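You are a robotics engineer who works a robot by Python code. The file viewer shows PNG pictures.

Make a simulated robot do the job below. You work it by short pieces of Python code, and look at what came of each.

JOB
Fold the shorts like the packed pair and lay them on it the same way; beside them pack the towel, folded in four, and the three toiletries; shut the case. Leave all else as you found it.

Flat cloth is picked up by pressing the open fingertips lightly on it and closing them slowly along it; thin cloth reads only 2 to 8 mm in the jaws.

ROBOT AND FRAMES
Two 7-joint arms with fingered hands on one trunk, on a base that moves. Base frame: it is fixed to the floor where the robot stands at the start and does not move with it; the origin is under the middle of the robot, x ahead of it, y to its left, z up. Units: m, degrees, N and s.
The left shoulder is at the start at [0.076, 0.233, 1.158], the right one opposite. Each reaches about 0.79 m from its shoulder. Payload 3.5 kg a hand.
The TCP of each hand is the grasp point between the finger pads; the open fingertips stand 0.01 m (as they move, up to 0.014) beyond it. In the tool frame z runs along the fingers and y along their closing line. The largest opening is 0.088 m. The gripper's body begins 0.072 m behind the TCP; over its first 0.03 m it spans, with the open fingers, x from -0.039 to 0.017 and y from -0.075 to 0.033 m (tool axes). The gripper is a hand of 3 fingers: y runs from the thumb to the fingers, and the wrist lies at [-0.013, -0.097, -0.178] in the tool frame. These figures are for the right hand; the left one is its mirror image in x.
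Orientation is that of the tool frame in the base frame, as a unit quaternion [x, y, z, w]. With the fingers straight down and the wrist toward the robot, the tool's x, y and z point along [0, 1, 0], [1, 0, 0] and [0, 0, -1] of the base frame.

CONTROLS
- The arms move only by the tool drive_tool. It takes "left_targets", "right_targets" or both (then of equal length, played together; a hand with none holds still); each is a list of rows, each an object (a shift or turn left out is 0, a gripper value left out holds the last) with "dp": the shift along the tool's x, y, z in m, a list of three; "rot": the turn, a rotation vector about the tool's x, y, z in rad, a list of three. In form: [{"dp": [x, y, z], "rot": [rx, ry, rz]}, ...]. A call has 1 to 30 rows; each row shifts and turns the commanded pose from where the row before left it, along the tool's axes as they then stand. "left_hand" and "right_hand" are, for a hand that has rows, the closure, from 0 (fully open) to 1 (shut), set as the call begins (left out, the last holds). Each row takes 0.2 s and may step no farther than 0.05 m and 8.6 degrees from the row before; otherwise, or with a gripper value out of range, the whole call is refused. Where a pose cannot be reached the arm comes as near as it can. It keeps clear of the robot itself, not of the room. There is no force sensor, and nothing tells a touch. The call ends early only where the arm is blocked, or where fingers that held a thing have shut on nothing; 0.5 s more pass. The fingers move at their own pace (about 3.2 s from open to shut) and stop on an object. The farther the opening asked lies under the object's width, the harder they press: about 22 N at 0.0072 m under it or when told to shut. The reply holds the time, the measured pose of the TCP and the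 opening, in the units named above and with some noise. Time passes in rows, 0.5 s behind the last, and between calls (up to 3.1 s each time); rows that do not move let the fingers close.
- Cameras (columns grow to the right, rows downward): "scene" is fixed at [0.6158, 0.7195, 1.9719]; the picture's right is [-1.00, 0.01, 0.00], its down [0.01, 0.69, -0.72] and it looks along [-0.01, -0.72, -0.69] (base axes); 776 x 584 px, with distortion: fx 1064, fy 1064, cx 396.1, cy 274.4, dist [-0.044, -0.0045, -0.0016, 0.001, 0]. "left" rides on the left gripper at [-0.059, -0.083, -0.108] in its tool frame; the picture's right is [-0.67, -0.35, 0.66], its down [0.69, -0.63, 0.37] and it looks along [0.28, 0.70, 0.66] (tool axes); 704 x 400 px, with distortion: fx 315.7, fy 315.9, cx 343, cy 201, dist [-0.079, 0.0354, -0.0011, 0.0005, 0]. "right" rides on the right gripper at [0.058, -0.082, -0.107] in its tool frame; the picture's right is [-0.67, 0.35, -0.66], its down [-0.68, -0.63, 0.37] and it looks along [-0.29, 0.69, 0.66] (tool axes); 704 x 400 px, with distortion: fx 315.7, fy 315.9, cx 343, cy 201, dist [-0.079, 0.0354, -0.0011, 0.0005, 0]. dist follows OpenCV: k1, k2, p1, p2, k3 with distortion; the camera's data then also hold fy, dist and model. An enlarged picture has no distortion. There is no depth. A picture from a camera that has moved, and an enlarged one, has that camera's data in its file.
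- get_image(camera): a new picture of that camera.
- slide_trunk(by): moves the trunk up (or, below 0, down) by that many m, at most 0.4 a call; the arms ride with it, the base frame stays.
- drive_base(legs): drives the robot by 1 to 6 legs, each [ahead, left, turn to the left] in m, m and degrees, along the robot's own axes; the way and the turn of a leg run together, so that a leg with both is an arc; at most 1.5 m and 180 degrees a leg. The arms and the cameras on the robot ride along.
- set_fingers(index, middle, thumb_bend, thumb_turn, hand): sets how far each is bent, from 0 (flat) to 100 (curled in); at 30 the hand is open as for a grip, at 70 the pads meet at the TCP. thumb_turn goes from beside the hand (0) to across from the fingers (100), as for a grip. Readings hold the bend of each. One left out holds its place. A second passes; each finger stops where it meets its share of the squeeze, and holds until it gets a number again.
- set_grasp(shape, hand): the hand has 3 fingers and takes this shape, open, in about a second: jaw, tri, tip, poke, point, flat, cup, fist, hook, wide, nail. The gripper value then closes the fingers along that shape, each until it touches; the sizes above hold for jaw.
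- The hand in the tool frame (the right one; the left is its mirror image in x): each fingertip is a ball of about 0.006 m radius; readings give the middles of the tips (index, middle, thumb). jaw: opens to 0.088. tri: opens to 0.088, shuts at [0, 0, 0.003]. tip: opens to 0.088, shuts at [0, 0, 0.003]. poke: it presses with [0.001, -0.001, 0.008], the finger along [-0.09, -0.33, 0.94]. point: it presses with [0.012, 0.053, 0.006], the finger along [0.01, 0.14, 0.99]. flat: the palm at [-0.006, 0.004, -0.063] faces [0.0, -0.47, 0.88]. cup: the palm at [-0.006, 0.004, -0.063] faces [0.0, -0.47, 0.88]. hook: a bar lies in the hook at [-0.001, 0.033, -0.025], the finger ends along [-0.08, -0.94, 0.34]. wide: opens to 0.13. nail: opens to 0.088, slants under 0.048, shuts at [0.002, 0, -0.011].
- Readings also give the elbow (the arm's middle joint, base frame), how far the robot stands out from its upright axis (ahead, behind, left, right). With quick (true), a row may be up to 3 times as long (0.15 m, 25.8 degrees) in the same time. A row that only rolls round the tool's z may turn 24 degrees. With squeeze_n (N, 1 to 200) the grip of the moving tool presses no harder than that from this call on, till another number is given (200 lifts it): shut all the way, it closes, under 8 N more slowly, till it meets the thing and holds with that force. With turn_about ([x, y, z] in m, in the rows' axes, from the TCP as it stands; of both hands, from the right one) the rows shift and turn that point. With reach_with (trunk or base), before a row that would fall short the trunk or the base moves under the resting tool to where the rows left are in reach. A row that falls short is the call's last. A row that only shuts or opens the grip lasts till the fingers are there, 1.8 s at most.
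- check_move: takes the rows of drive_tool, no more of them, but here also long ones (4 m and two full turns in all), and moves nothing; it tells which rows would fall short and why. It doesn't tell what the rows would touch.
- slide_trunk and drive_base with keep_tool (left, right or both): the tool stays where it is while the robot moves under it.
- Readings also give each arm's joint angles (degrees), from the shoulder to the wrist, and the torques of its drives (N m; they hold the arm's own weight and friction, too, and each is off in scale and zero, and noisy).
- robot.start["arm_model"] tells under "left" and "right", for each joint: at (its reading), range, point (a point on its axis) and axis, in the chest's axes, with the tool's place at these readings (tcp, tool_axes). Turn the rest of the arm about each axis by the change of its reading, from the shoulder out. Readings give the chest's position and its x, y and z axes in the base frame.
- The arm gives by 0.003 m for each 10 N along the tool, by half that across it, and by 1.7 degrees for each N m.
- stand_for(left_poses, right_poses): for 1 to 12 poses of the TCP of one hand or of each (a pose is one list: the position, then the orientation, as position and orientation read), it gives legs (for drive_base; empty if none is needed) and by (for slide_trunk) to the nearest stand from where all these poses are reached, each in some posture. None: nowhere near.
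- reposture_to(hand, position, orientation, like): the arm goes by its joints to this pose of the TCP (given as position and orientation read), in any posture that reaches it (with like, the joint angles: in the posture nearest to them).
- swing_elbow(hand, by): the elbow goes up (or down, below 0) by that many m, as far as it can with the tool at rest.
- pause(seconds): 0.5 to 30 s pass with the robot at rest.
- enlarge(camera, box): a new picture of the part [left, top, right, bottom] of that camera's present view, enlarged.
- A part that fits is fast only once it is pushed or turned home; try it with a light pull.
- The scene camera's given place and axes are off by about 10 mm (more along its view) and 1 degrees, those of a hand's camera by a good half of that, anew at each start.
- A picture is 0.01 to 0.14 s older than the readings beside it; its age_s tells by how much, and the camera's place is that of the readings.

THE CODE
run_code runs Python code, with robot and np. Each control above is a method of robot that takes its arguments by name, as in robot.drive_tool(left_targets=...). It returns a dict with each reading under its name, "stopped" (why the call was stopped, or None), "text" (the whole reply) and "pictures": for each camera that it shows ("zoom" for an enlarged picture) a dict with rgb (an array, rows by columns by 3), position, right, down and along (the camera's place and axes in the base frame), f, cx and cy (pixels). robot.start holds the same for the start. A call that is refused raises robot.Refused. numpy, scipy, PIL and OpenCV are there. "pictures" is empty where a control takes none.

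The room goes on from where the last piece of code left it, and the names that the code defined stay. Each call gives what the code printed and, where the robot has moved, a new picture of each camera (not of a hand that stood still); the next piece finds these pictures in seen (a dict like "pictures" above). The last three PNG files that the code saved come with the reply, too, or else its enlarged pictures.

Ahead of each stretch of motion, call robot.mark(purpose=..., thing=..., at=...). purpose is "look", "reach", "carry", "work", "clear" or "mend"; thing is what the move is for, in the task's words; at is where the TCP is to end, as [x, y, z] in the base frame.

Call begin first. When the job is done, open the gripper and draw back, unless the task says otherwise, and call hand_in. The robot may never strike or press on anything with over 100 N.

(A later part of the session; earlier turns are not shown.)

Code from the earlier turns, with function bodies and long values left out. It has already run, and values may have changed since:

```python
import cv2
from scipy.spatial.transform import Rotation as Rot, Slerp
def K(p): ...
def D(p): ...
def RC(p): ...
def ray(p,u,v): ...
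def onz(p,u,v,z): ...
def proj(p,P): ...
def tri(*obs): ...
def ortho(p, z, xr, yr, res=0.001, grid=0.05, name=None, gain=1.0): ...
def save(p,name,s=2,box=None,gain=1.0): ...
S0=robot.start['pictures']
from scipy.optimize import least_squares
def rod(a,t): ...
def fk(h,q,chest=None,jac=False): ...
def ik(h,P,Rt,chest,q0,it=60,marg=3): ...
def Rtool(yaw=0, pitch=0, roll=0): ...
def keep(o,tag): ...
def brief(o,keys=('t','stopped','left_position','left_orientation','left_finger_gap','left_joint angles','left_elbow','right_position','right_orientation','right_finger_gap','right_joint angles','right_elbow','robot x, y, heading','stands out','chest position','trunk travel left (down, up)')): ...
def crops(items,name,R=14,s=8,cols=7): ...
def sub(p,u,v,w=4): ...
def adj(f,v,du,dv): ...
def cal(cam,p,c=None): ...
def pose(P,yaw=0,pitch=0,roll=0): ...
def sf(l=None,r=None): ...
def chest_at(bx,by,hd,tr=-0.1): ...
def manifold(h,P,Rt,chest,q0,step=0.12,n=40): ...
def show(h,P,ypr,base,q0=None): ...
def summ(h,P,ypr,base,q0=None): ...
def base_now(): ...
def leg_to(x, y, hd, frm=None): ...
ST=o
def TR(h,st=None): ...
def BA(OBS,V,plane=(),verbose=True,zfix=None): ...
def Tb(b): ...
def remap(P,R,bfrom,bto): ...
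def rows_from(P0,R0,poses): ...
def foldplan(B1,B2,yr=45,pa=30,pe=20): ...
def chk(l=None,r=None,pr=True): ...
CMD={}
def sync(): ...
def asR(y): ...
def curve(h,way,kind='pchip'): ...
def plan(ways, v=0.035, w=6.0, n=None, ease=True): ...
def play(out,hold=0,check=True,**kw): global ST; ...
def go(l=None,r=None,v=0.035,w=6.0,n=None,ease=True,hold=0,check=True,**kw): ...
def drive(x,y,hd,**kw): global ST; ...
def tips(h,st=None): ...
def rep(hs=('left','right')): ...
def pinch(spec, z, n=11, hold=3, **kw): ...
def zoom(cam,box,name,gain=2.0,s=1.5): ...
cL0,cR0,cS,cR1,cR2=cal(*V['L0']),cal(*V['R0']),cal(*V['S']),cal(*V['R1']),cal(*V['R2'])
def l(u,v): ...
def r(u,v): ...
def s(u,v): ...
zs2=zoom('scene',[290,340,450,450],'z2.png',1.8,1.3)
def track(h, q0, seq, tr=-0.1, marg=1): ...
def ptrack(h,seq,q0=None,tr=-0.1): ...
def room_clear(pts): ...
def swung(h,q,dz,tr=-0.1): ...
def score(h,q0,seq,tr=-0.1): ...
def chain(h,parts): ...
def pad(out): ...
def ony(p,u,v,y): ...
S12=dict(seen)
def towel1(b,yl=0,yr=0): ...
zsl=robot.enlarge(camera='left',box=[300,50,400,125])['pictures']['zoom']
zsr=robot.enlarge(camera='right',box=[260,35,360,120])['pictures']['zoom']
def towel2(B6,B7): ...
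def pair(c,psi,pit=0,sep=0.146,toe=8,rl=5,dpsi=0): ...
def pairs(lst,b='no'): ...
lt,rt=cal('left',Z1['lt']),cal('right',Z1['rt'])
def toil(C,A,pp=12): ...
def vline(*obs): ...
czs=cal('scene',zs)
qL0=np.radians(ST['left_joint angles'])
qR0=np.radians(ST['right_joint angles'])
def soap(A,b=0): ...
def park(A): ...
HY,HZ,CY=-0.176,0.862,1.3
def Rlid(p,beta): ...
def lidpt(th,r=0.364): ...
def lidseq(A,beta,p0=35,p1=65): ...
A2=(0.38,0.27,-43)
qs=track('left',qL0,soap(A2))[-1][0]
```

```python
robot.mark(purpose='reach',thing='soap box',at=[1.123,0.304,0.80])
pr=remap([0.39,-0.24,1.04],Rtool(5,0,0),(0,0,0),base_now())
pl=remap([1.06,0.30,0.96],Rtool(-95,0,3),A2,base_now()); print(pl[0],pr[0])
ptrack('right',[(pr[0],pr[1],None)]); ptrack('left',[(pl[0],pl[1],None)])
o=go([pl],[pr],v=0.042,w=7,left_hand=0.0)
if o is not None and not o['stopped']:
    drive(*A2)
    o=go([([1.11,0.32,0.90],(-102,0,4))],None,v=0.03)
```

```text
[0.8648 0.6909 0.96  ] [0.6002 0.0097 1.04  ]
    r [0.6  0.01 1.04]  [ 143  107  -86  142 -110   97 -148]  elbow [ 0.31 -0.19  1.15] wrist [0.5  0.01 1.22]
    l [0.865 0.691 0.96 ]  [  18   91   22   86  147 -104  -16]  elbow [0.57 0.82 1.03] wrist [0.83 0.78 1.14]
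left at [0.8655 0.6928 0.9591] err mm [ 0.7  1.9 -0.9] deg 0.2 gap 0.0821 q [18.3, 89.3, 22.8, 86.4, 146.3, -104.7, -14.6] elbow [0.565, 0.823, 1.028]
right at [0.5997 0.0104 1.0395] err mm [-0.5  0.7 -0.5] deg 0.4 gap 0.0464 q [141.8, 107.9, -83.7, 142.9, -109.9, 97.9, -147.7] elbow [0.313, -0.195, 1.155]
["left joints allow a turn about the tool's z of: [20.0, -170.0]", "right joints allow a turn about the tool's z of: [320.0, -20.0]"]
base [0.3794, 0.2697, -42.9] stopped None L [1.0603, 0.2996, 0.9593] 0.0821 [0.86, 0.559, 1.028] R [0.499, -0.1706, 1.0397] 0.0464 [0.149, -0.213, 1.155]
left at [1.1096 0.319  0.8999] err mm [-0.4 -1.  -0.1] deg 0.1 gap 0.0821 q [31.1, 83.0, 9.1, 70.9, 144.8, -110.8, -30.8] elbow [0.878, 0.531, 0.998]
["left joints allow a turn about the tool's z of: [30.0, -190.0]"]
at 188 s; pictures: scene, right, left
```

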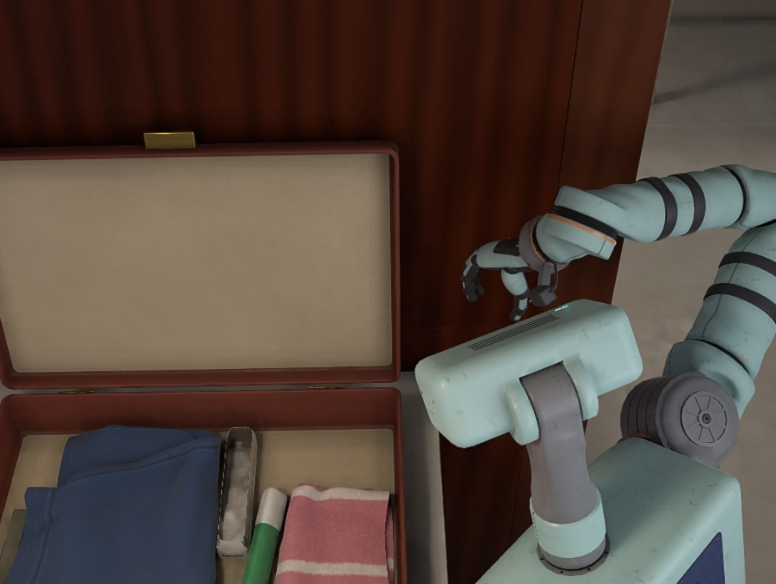

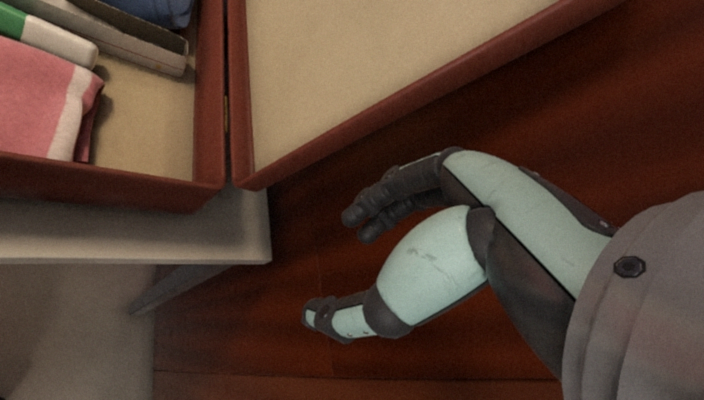

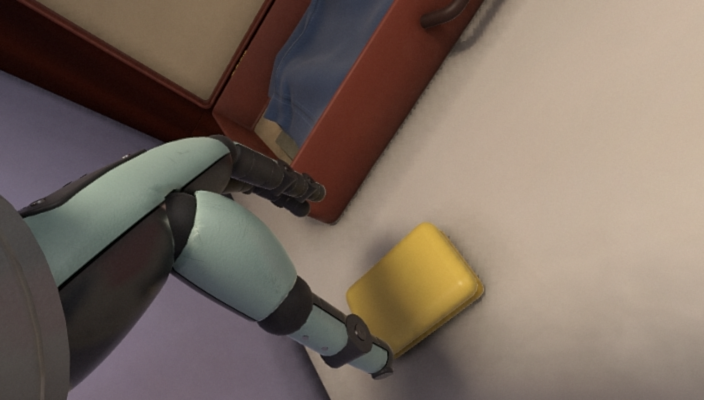

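```python
S23=dict(seen); pL=cal('left',S23['left'])
zso=cal('left',robot.enlarge(camera='left',box=[330,205,510,375])['pictures']['zoom'])
def ymask(p):
    hsv=cv2.cvtColor(np.ascontiguousarray(p['rgb']),cv2.COLOR_RGB2HSV); m=((hsv[...,0]>15)&(hsv[...,0]<32)&(hsv[...,1]>120)&(hsv[...,2]>40)).astype(np.uint8)
    m=cv2.morphologyEx(m,cv2.MORPH_CLOSE,np.ones((3,3))); c=max(cv2.findContours(m,cv2.RETR_EXTERNAL,cv2.CHAIN_APPROX_NONE)[0],key=cv2.contourArea); return c[:,0].astype(float)
views=[cal('left',zsl),cal('right',zsr),lt,rt,zso]; cont=[ymask(p) for p in views]
dirs=np.array([[np.cos(a),np.sin(a)] for a in np.linspace(0,2*np.pi,36,endpoint=False)])
sp=np.array([[np.cos(a)*np.cos(e),np.sin(a)*np.cos(e),np.sin(e)] for a in np.linspace(0,2*np.pi,16,endpoint=False) for e in np.linspace(-1.4,1.4,7)])
def model(x):
    cx,cy,yw,L_,W_,H,r_=x; c=np.array([[sx*(L_/2-r_),sy*(W_/2-r_),z] for sx in(-1,1) for sy in(-1,1) for z in(r_*0.6,H-r_)])
    P=(c[:,None]+r_*sp[None]).reshape(-1,3); return P@Rot.from_euler('z',yw).as_matrix().T+[cx,cy,0.779]
def res(x):
    M=model(x); out=[]
    for p,c in zip(views,cont):
        d=np.linalg.norm(M.mean(0)-p['position']); out+=list(((proj(p,M)@dirs.T).max(0)-(c@dirs.T).max(0))*d/p['f']*1000)
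    return np.array(out)
f=least_squares(res,[1.123,0.304,-0.21,0.09,0.06,0.032,0.008],loss='soft_l1',x_scale=0.01); print(f.x,np.degrees(f.x[2]),np.abs(f.fun).reshape(5,-1).mean(1))
ortho(zso,0.805,(1.05,1.2),(0.23,0.38),res=0.0003,grid=0.02,name='o.png');
```

```text
[ 1.1234  0.3039 -0.2188  0.0826  0.0599  0.0362  0.0074] -12.534272503499592 [1.0935 1.3471 3.2373 0.8488 4.1184]
at 188 s; pictures: o.png
```

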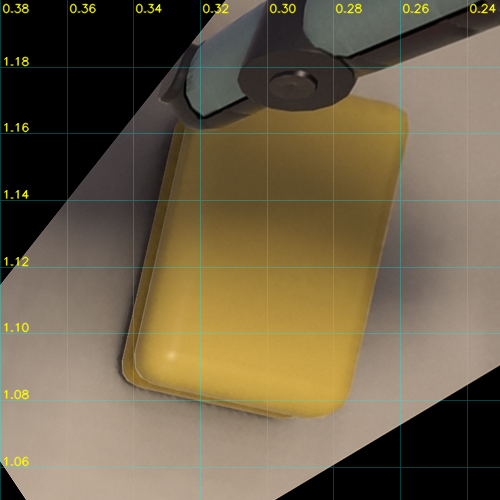

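```python
robot.mark(purpose='reach',thing='soap box',at=[1.123,0.304,0.799])
o=go([([1.122,0.305,0.85],(-102.5,3,3)),([1.123,0.304,0.7985],(-102.5,3,3))],None,v=0.025,left_hand=0.0); rep(['left'])
if o is not None and not o['stopped']:
    o=play({'left':[CMD['left']]*6},check=False,left_hand=1.0,squeeze_n=15); print(ST['left_fingertips'])
    if 0.05<ST['left_finger_gap']<0.068:
        robot.mark(purpose='carry',thing='soap box',at=[0.69,-0.108,0.807])
        w=[([1.12,0.304,0.85],None),([1.05,0.27,0.935],(-98,3,3)),([0.78,0.0,0.945],(-90,3,3)),([0.695,-0.10,0.925],(-88.5,3,3)),([0.69,-0.107,0.885],(-88.5,3,3))]
        print(np.round(score('left',np.radians(ST['left_joint angles']),[(p,(-102.5,3,3) if y is None else y,None) for p,y in w]),3))
        o=go(w,None,v=0.038)
```

```text
left at [1.1226 0.3032 0.7986] err mm [-0.4 -0.8  0.1] deg 0.2 gap 0.0821 q [32.9, 70.7, 6.2, 63.8, 134.7, -105.6, -42.2] elbow [0.879, 0.506, 0.938]
["left joints allow a turn about the tool's z of: [60.0, -160.0]"]
   left dz mm 0.1 tips z [0.798  0.7978 0.7953] tq [7.08, 12.96, 5.02, 2.73, 0.24, 0.3, -0.1] [31.0, 30.0, 34.0, 97.0]
left at [1.1224 0.3033 0.799 ] err mm [-0.6 -0.7  0.5] deg 0.3 gap 0.0637 q [32.9, 70.8, 6.2, 63.9, 134.6, -105.6, -42.1] elbow [0.879, 0.506, 0.938]
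["left joints allow a turn about the tool's z of: [60.0, -160.0]"]
[[-0.0045, 0.0391, 0.0054], [0.01, 0.0359, 0.0027], [-0.0001, -0.036, 0.0026]]
[ 0.    16.631  0.023]
left at [ 0.689  -0.1076  0.8846] err mm [-1.  -0.6 -0.4] deg 0.2 gap 0.0673 q [91.0, 34.4, -57.6, 114.8, 82.4, -96.4, 77.7] elbow [0.88, 0.203, 0.991]
["left joints allow a turn about the tool's z of: [120.0, -90.0]"]
at 198 s; pictures: scene, left
```

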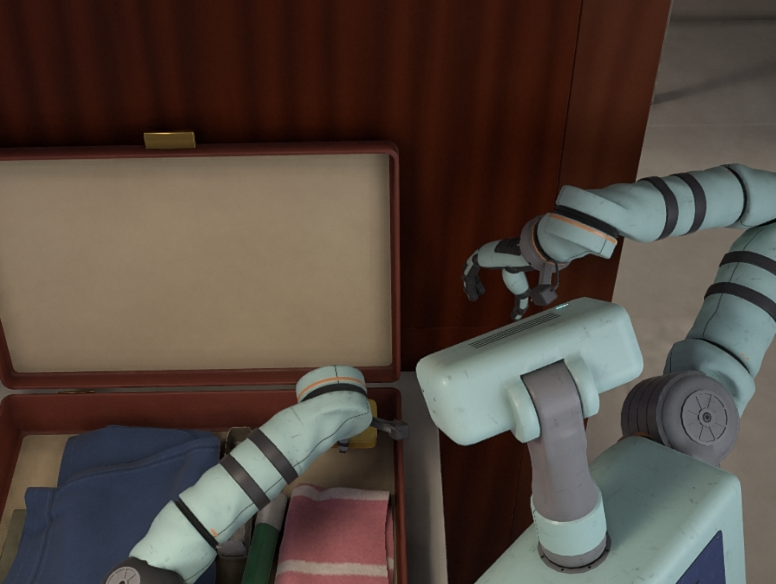

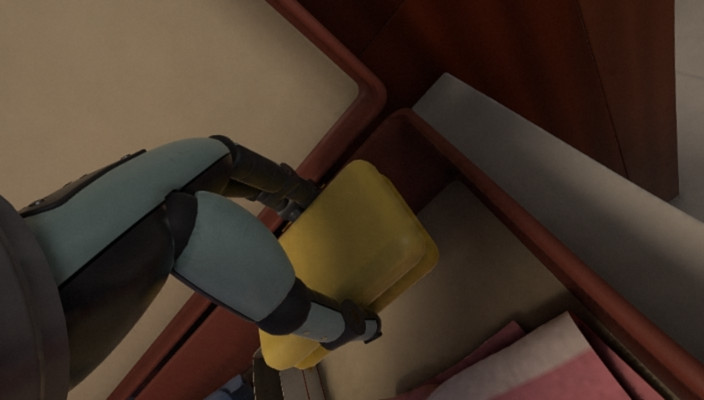

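```python
print(ST['left_fingertips'],tips('left'))
pR=cal('right',robot.get_image(camera='right')['pictures']['right']); pL=cal('left',seen['left'])
print('floor corner',onz(pL,457,178,0.787),'rim inner corner',onz(pL,402,118,0.86),'towel corners',onz(pL,515,320,0.79),onz(pL,568,311,0.80))
zoom('right',[0,0,300,200],'z1.png',2.0,1.8);
```

```text
[[-0.0057, 0.0411, 0.0051], [0.0096, 0.0358, 0.0044], [0.0, -0.0346, 0.0027]] [[ 0.6845 -0.149   0.8812]
 [ 0.6996 -0.1433  0.8824]
 [ 0.6884 -0.0732  0.8802]]
floor corner [ 0.6271 -0.1732  0.787 ] rim inner corner [ 0.6227 -0.1786  0.86  ] towel corners [ 0.6555 -0.0707  0.79  ] [ 0.6305 -0.0583  0.8   ]
at 198 s; pictures: z1.png
```

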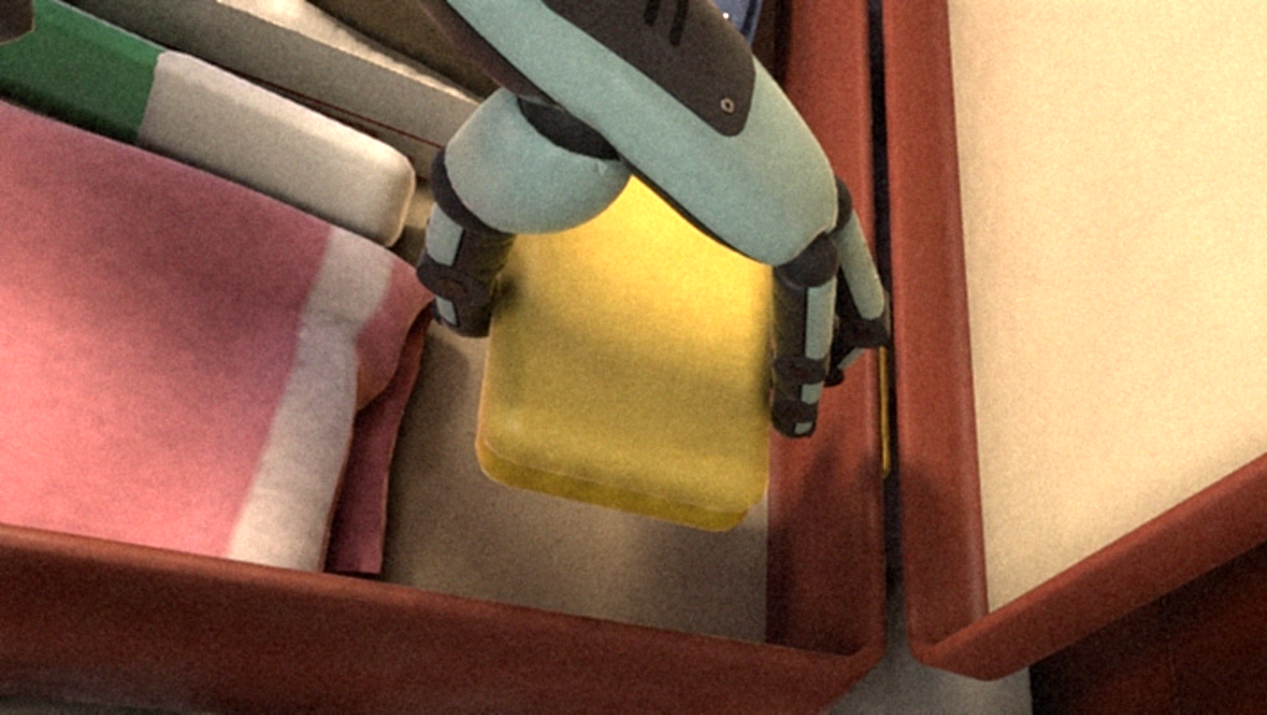

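```python
o=go([([0.69,-0.109,0.84],None),([0.69,-0.109,0.807],None)],None,v=0.018); rep(['left'])
if o is not None and not o['stopped'] and TR('left')[0][2]<0.815:
    robot.mark(purpose='clear',thing='soap box',at=[0.76,0.0,1.05])
    P,R=CMD['left']; zz=max(TR('left')[0][2],P[2])
    o=play({'left':[(np.array([0.69,-0.1085,zz]),R)]*3},check=False,left_hand=0.16); print(ST['left_fingertips'])
    o=play({'left':chain('left',[([([0.69,-0.108,0.87],None)],0.02,False),([([0.70,-0.08,0.95],(-88.5,6,3)),([0.78,0.02,1.07],(-88.5,15,3))],0.04,True)])})
```

```text
left at [ 0.6894 -0.1086  0.8061] err mm [-0.6  0.4 -0.9] deg 0.2 gap 0.0673 q [81.4, 32.1, -62.3, 113.3, 68.6, -90.0, 74.0] elbow [0.872, 0.216, 0.936]
["left joints allow a turn about the tool's z of: [150.0, -60.0]"]
   left dz mm -0.9 tips z [0.8027 0.804  0.8017] tq [13.48, 2.82, 6.7, 1.62, -0.34, 0.24, -0.11] [37.0, 42.0, 42.0, 99.0]
left at [ 0.6895 -0.1088  0.8067] err mm [-0.5 -0.3 -0.3] deg 0.2 gap 0.0742 q [81.4, 32.1, -62.2, 113.3, 68.7, -90.0, 73.9] elbow [0.872, 0.216, 0.936]
["left joints allow a turn about the tool's z of: [150.0, -60.0]"]
[[-0.0051, 0.0434, 0.0036], [0.0084, 0.0436, 0.0031], [0.0, -0.0431, 0.003]]
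left at [0.779  0.0194 1.0696] err mm [-1.  -0.6 -0.4] deg 0.1 gap 0.074 q [91.9, 67.5, -28.1, 128.4, 112.0, -94.4, 65.6] elbow [0.927, 0.36, 1.073]
["left joints allow a turn about the tool's z of: [80.0, -100.0]"]
at 204 s; pictures: scene, left
```

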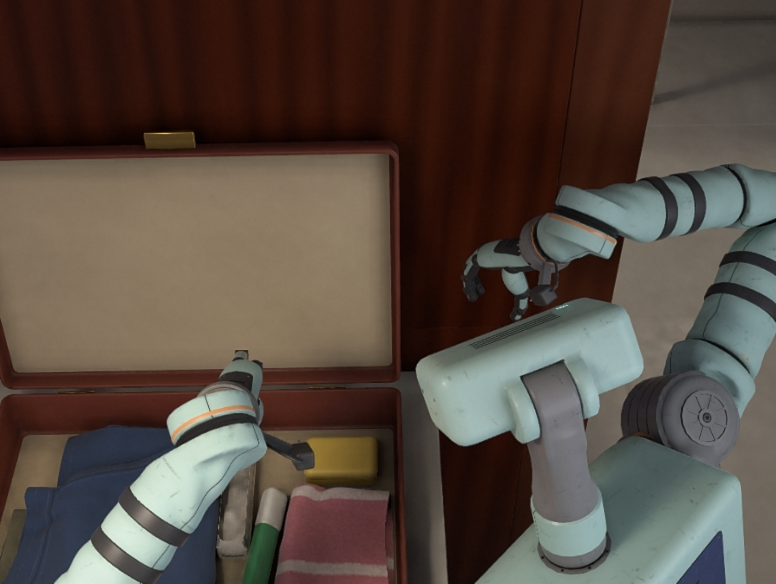

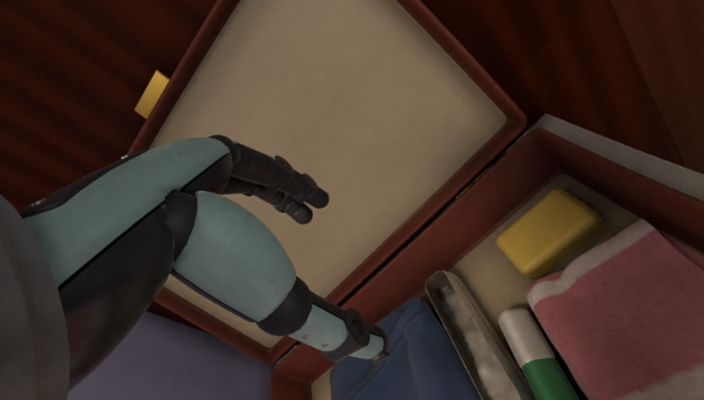

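```python
S24=dict(seen)
zt1=cal('left',robot.enlarge(camera='left',box=[110,50,200,140])['pictures']['zoom']); save(zt1,'z1.png',1.5,gain=2.0)
robot.mark(purpose='reach',thing='lid of the case',at=[0.887,-0.27,1.215])
o=robot.slide_trunk(by=0.10); ST=o; sync(); brief(o,('stopped','left_position','right_position','right_elbow','chest position','left_joint angles'))
seq=lidseq(None,10); print(np.round(score('left',np.radians(ST['left_joint angles']),seq,0.0),3))
o=go([([0.86,-0.12,1.25],Rlid(28,8)),([0.885,-0.195,1.275],Rlid(35,10))],None,v=0.035,left_hand=0.62)
```

```text
stopped None
left_position [0.78, 0.0193, 1.1688]
right_position [0.4985, -0.1723, 1.1388]
right_elbow [0.148, -0.209, 1.254]
chest position [0.392, 0.2589, 1.144]
left_joint angles [91.4, 71.1, -45.9, 122.0, 105.9, -75.6, 53.3]
[ 0.    13.618  0.027]
left at [ 0.884  -0.1948  1.276 ] err mm [-1.   0.2  1. ] deg 0.5 gap 0.0329 q [102.5, 37.8, -45.0, 65.7, 85.1, -59.2, 22.2] elbow [0.846, 0.236, 1.223]
["left joints allow a turn about the tool's z of: [40.0, -100.0]"]
at 208 s; pictures: scene, right, left, z1.png
```

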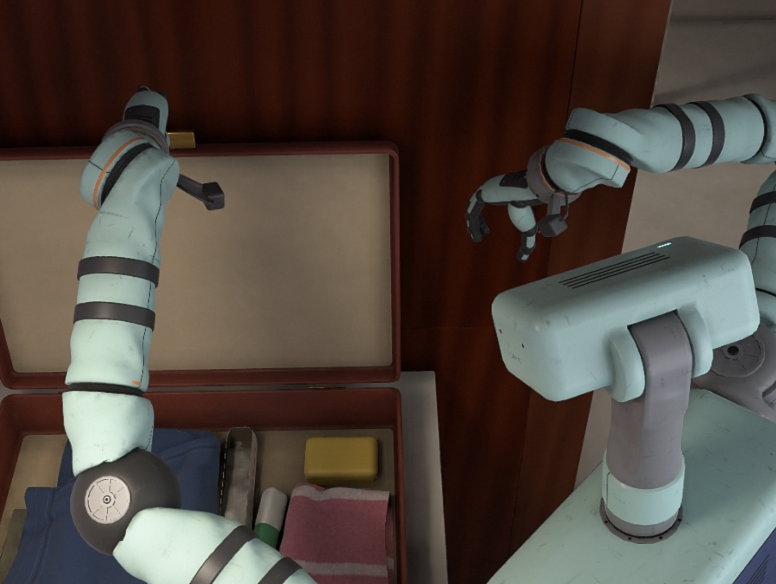

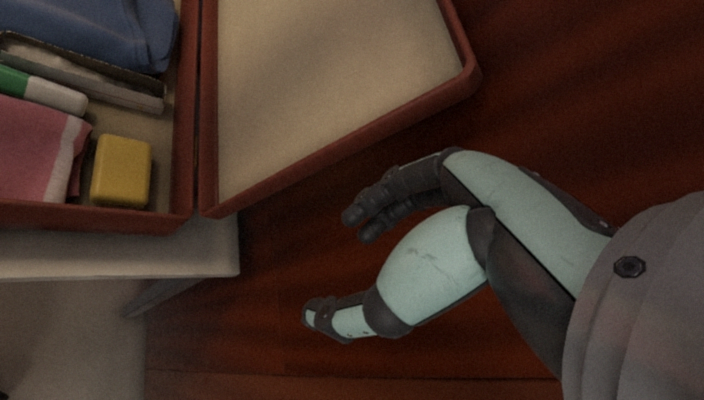

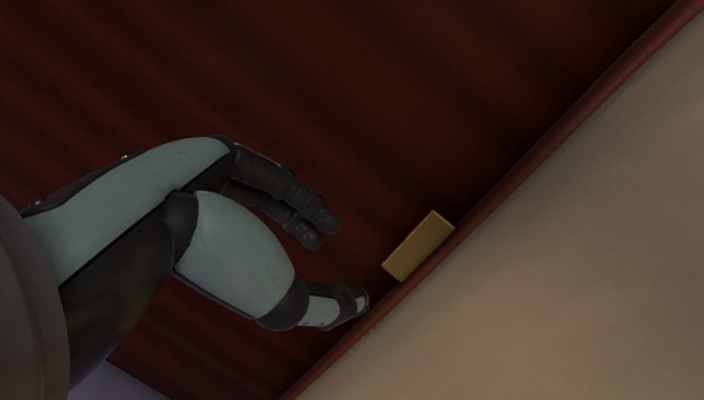

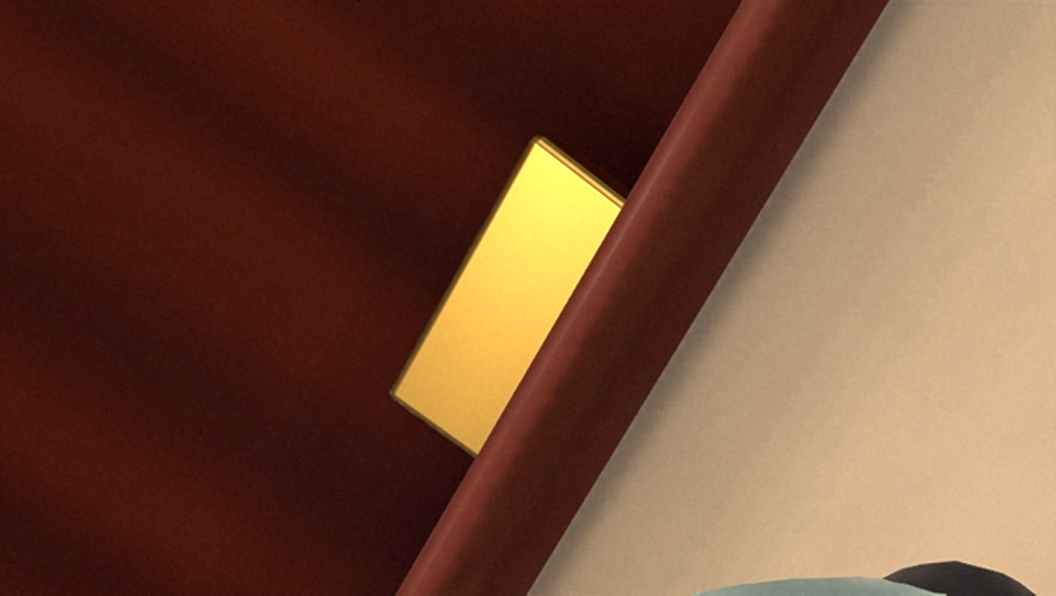

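```python
S25=dict(seen); pL=cal('left',S25['left']); pR=cal('right',S25['right'])
zt2=cal('left',robot.enlarge(camera='left',box=[360,195,480,295])['pictures']['zoom']); save(zt2,'z1.png',1.5,gain=2.6)
zh=cal('right',robot.enlarge(camera='right',box=[130,60,290,290])['pictures']['zoom']); save(zh,'z2.png',2,gain=2.6)
print(ST['left_fingertips'],tips('left'))
```

```text
[[-0.0048, 0.0217, 0.0033], [0.0099, 0.0226, 0.0025], [-0.0002, -0.0219, 0.0022]] [[ 0.8803 -0.2151  1.2849]
 [ 0.8946 -0.2136  1.2882]
 [ 0.8838 -0.178   1.2618]]
at 208 s; pictures: z1.png, z2.png
```

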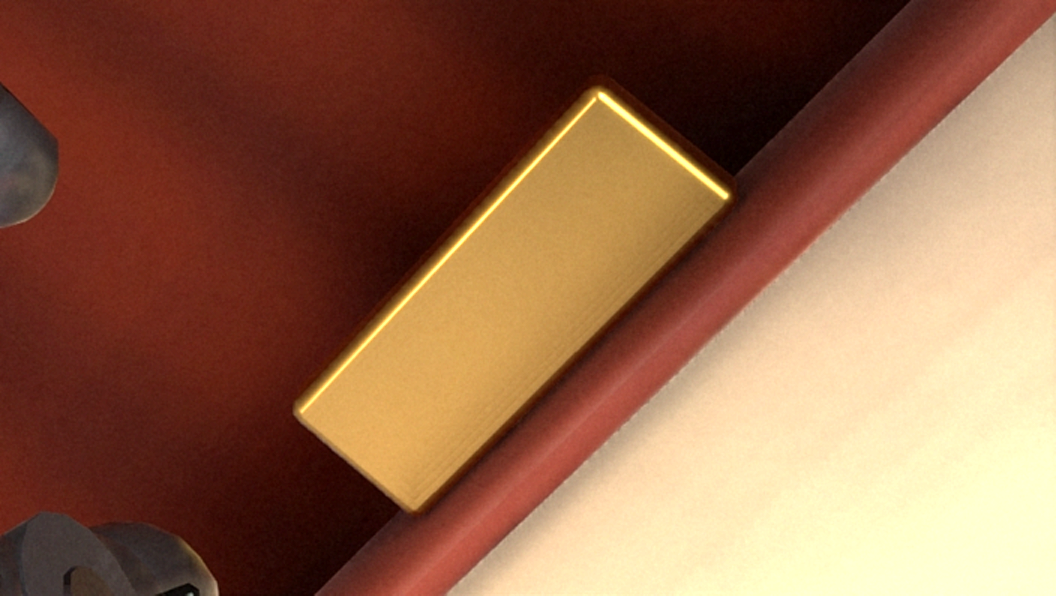

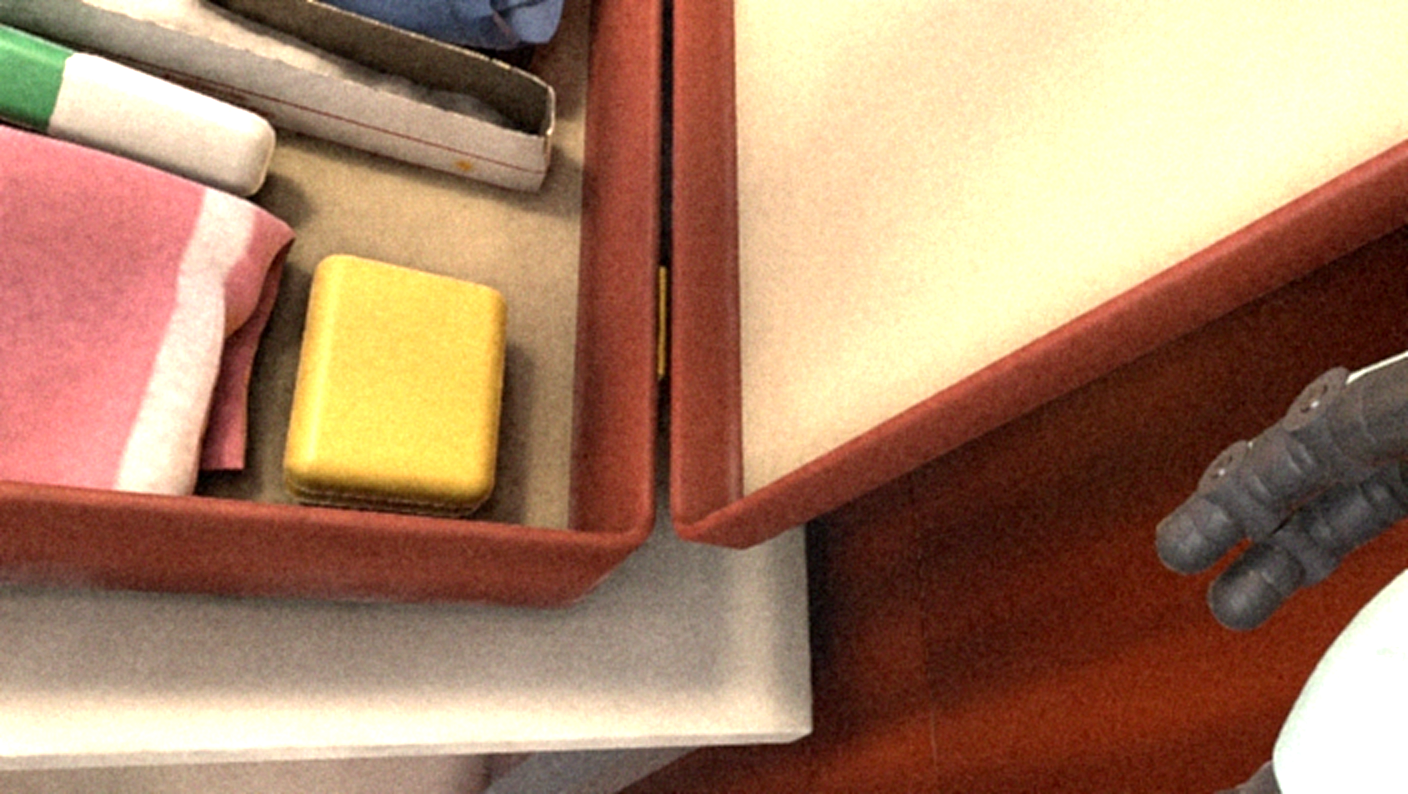

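```python
print('tab top near',tri((zt2,598/1.5,90/1.5),(zt1,539/1.5,140/1.5),(czs,703/1.3,236/1.3)))
print('tab top far',tri((zt2,297/1.5,411/1.5),(zt1,393/1.5,395/1.5),(czs,284/1.3,242/1.3)))
print('two left views',tri((zt2,598/1.5,90/1.5),(zt1,539/1.5,140/1.5)),tri((zt2,297/1.5,411/1.5),(zt1,393/1.5,395/1.5)))
print('tab base near',tri((zt2,731/1.5,196/1.5),(czs,716/1.3,364/1.3)),'far',tri((zt2,414/1.5,511/1.5),(czs,301/1.3,371/1.3)))
czs2=cal('scene',zs2); p24=cal('left',S24['left'])
print('hinge pin far end',tri((zh,663/2,268/2),(czs2,118/1.3,332/1.3)),'near end',tri((zh,661/2,376/2),(czs2,350/1.3,328/1.3)))
cS=cal('scene',S0['scene']); print('far pin',onz(cS,77,392.5,0.86),'near pin',onz(cS,326,387.5,0.86))
print('table corner',tri((zh,810/2,733/2),(czs2,912/1.3,229/1.3)))
c24=cal('left',S24['left'])
print('groove',vline((cal('left',S24['left']),[]),(cR0,[(200,313),(370,259),(700,141)]),(cal('scene',S25['scene']),[(581,5),(546,305)])))
```

```text
tab top near (array([ 0.857 , -0.2687,  1.226 ]), [0.0049, 0.0021, 0.0037])
tab top far (array([ 0.9142, -0.2673,  1.2262]), [0.0047, 0.002, 0.0041])
two left views (array([ 0.8605, -0.2812,  1.2265]), [0.0, 0.0]) (array([ 0.919 , -0.2787,  1.227 ]), [0.0004, 0.0004])
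tab base near (array([ 0.8489, -0.2331,  1.2275]), [0.0017, 0.0017]) far (array([ 0.9101, -0.252 ,  1.2148]), [0.0041, 0.0041])
hinge pin far end (array([ 0.7402, -0.1836,  0.8605]), [0.0015, 0.0015]) near end (array([ 0.6905, -0.1853,  0.8593]), [0.001, 0.001])
far pin [ 1.0513 -0.1718  0.86  ] near pin [ 0.7159 -0.1827  0.86  ]
table corner (array([ 0.5655, -0.2846,  0.7736]), [0.0004, 0.0004])
groove (array([ 0.4154, -0.3055]), array([-0.004,  0.002,  0.002, -0.004,  0.004]))
at 208 s; pictures: none, as the robot has not moved
```

```python
it=[]
cS=cal('scene',S25['scene'])
for i,t in enumerate(tips('right')): it.append(('now R%d'%i,cS,*proj(cS,t)[0]))
c0=cal('scene',S0['scene'])
for i,t in enumerate(tips('right',robot.start)): it.append(('start R%d'%i,c0,*proj(c0,t)[0]))
for i,t in enumerate(tips('left',robot.start)): it.append(('start L%d'%i,c0,*proj(c0,t)[0]))
crops(it,'c.png',R=20,s=6,cols=3)
save(S24['left'],'z1.png',2,gain=3.0); save(S25['right'],'z2.png',2,gain=3.0)
```

```text
at 208 s; pictures: c.png, z1.png, z2.png
```

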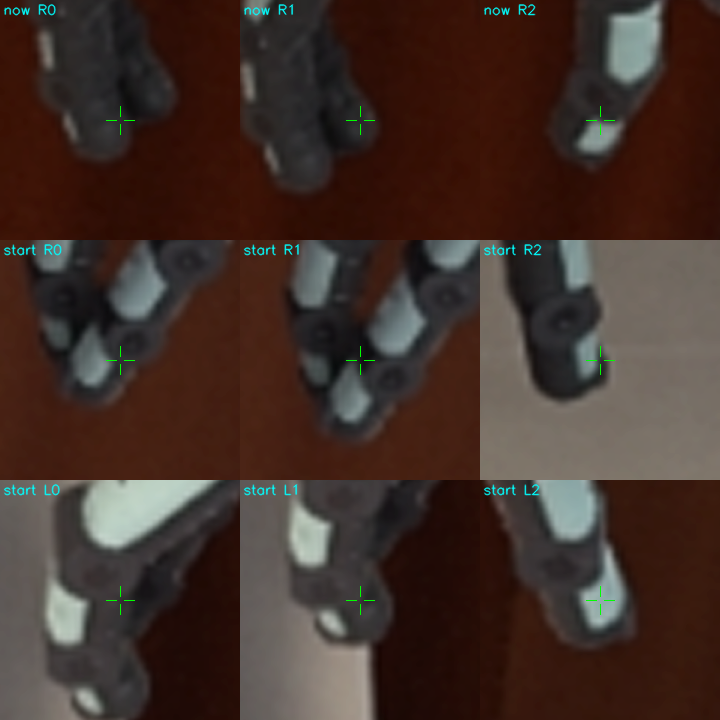

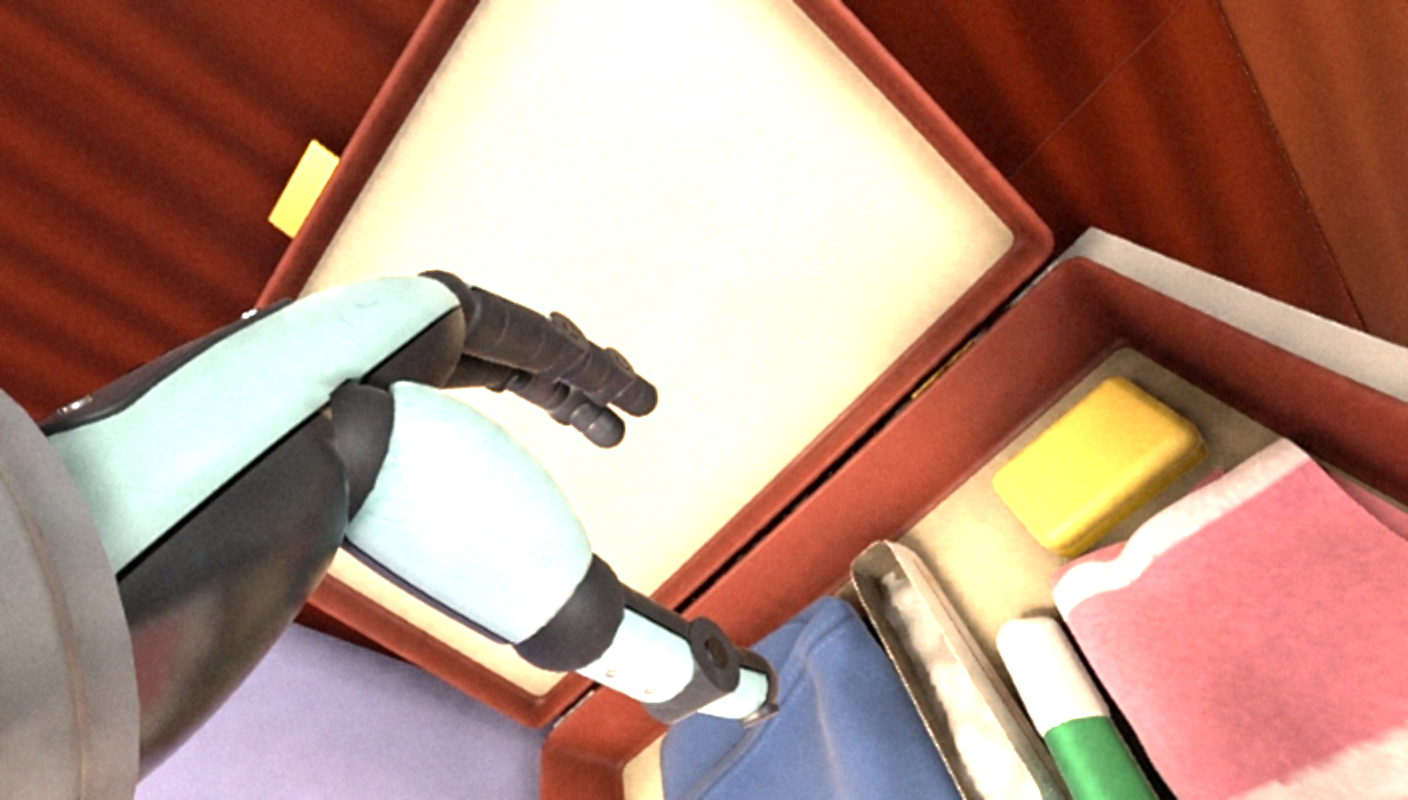

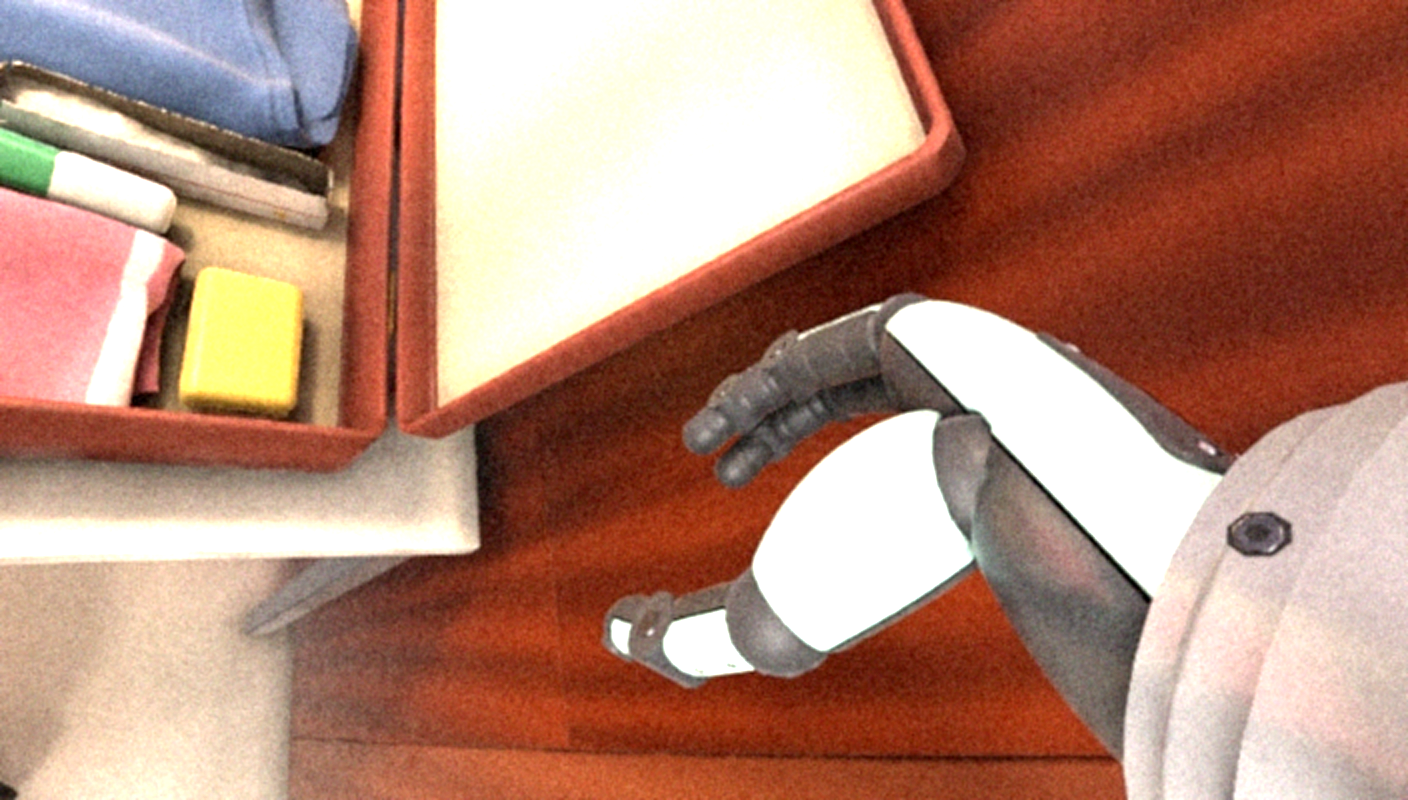

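```python
def onx(p,u,v,x):
    d=ray(p,u,v); o=np.array(p['position']); return o+d*(x-o[0])/d[0]
print('groove',vline((c24,[(1219/2,5/2),(1290/2,165/2),(1362/2,325/2)]),(pR,[(150,370),(350,375.5),(550,380)])))
print('back corner',[onx(c24,u,v,1.255) for u,v in [(150,312),(203,330)]],[onx(pL,u,v,1.255) for u,v in [(108,360),(165,398)]])
print('back corner R21',[onx(cal('right',S12['right']),u,v,1.255) for u,v in [(470,122),(680,6)]])
print('table corner',tri((c24,1093/2,228/2),(zh,810/2,733/2)),'pin',tri((c24,912/2,397/2),(zh,663/2,268/2)),tri((c24,972/2,340/2),(zh,661/2,376/2)))
print('lid rim line in zt2 at tab x',[ony(zt2,u/1.5,v/1.5,y) for u,v,y in [(731,196,-0.275),(414,511,-0.274)]])
print('lid top corner back',onx(pR,962/2,160/2,0.625),'rim',onx(pR,945/2,125/2,0.622))
```

```text
groove (array([ 0.4134, -0.3179]), array([ 0.   , -0.   , -0.   ,  0.002, -0.002,  0.   ]))
back corner [array([ 1.255 , -0.278 ,  1.0625]), array([ 1.255 , -0.2791,  0.9593])] [array([ 1.255 , -0.2843,  1.3906]), array([ 1.255 , -0.2803,  1.3068])]
back corner R21 [array([ 1.255 , -0.2725,  0.9742]), array([ 1.255 , -0.2812,  1.2434])]
table corner (array([ 0.5665, -0.2854,  0.7742]), [0.001, 0.001]) pin (array([ 0.7408, -0.1847,  0.8635]), [0.0012, 0.0012]) (array([ 0.6906, -0.1859,  0.8633]), [0.0015, 0.0015])
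lid rim line in zt2 at tab x [array([ 0.8597, -0.275 ,  1.2079]), array([ 0.9193, -0.274 ,  1.2076])]
lid top corner back [ 0.625  -0.2846  1.2005] rim [ 0.622  -0.2575  1.2063]
at 208 s; pictures: none, as the robot has not moved
```

```python
HY,HZ,CY=-0.180,0.862,1.8
def lidpt(th,r=0.365):
    t=np.radians(th); d=r*np.cos(t); return np.array([0.888-np.sin(np.radians(CY))*d,HY+d,HZ+r*np.sin(t)])
def fing(Pf,p,beta,off=0.031):
    R=Rlid(p,beta); return (np.array(Pf)-R@np.array([0.002,off,0.003]),R)
def lidplan(beta,p1=4,p2=62):
    s=[fing([0.888,-0.283,1.25],30,beta),fing([0.888,-0.287,1.215],30,beta),fing(lidpt(100,0.366),20,beta),fing(lidpt(94.6,0.367),p1,beta),(lidpt(93),Rlid(p1,beta))]
    for th in (75,55,35,18,2.6): s.append((lidpt(th),Rlid(p1+(p2-p1)*(93-th)/90.4,beta)))
    s.append((lidpt(2.6)+[0,0.05,0.02],Rlid(p2,beta))); s.append((lidpt(2.6)+[-0.08,0.08,0.15],Rlid(35,beta)))
    return [(p,R,None) for p,R in s]
qL0=np.radians(ST['left_joint angles'])
for tr in (0.0,0.06):
    for beta in (5,12,20):
        print(tr,beta,np.round(score('left',qL0,lidplan(beta),tr),3))
def chkR(seq,h='left'):
    o=robot.check_move(**{h+'_targets':rows_from(*TR(h),[(p,R) for p,R,_ in seq])}); print([str(v)[:220] for k,v in o.items() if 'short' in k] or 'ok')
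for beta in (5,12,20): chkR(lidplan(beta))
ptrack('left',lidplan(12),tr=0.0);
```

```text
0.0 5 [ 0.282  1.    -0.055]
0.0 12 [0.026 1.    0.041]
0.0 20 [0.042 1.    0.039]
0.06 5 [ 0.247  1.    -0.055]
0.06 12 [0.013 1.    0.041]
0.06 20 [0.014 1.    0.039]
['row 5, 12 (row 5: the arm is stretched; short by 0.019 m and 0.0 degrees; the last pose is in reach with the trunk moved by 0.05 m; with reach_with the robot looks for a place from which the rows are in reach)']
['row 5, 12 (row 5: the arm is stretched; short by 0.006 m and 0.0 degrees; the last pose is in reach with the trunk moved by 0.1 m; with reach_with the robot looks for a place from which the rows are in reach)']
['row 12 (row 12: joint 4 at its end (1 is at the shoulder); short by 0.062 m and 11.0 degrees; the last pose is in reach with the trunk moved by 0.1 m; with reach_with the robot looks for a place from which the rows are i']
    l [ 0.885 -0.255  1.237]  [108  23 -47  39  85 -55   8]  elbow [0.79 0.17 1.23] wrist [ 0.85 -0.08  1.34]
    l [ 0.885 -0.259  1.202]  [104  23 -49  44  82 -52  11]  elbow [0.8  0.18 1.21] wrist [ 0.85 -0.09  1.31]
    l [ 0.886 -0.214  1.214]  [106  28 -49  49  90 -69  15]  elbow [0.81 0.19 1.23] wrist [ 0.86 -0.06  1.35]
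    l [ 0.885 -0.178  1.228]  [116  22 -49  30 102 -90  11]  elbow [0.77 0.17 1.27] wrist [ 0.86 -0.07  1.4 ]
    l [ 0.889 -0.199  1.226]  [119  16 -47  17 100 -87   4] miss 0.010 elbow [0.74 0.15 1.27] wrist [ 0.86 -0.08  1.39]
    l [ 0.885 -0.086  1.215]  [ 96  50 -43  84  98 -85  33]  elbow [0.88 0.3  1.21] wrist [0.86 0.05 1.36]
    l [0.881 0.029 1.161]  [ 67  73 -28 119  88 -64  36]  elbow [0.89 0.45 1.15] wrist [0.85 0.2  1.27]
    l [0.879 0.119 1.071]  [ 13  82   1 134  63 -28  29]  elbow [0.82 0.59 1.09] wrist [0.85 0.31 1.14]
    l [0.877 0.167 0.975]  [-11  72  -1 130  47   5   7]  elbow [0.76 0.64 1.04] wrist [0.85 0.37 1.01]
    l [0.877 0.185 0.879]  [ -8  64 -20 112  27  36  -2]  elbow [0.74 0.62 1.  ] wrist [0.85 0.39 0.88]
    l [0.877 0.235 0.899]  [-19  71 -13 115  27  44  -2]  elbow [0.73 0.66 1.04] wrist [0.85 0.44 0.9 ]
    l [0.797 0.265 1.029]  [-65  77  55 143 -28  14  93] miss 0.026 elbow [0.68 0.7  1.18] wrist [0.8  0.45 1.11]
at 208 s; pictures: scene
```

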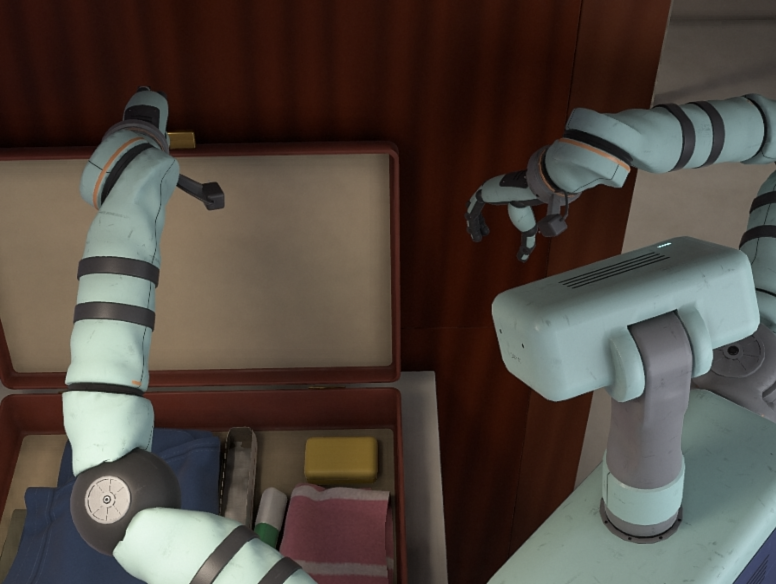

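```python
from PIL import Image
a=robot.get_image(camera='left'); b=robot.get_image(camera='scene')
Image.fromarray(a['pictures']['left']['rgb']).resize((1408,800)).save('l.png')
Image.fromarray(b['pictures']['scene']['rgb']).resize((1552,1168)).save('s.png')
rep()
```

```text
   left dz mm 1.0 tips z [1.2849 1.2882 1.2618] tq [15.02, 4.7, 5.18, 0.9, -0.14, 0.38, -0.15] [55.0, 55.0, 55.0, 100.0]
   right dz mm 0.4 tips z [1.136  1.1353 1.1369] tq [6.31, 2.17, 4.26, -3.15, -0.18, -0.28, -0.02] [49.0, 49.0, 49.0, 100.0]
at 208 s; pictures: l.png, s.png
```

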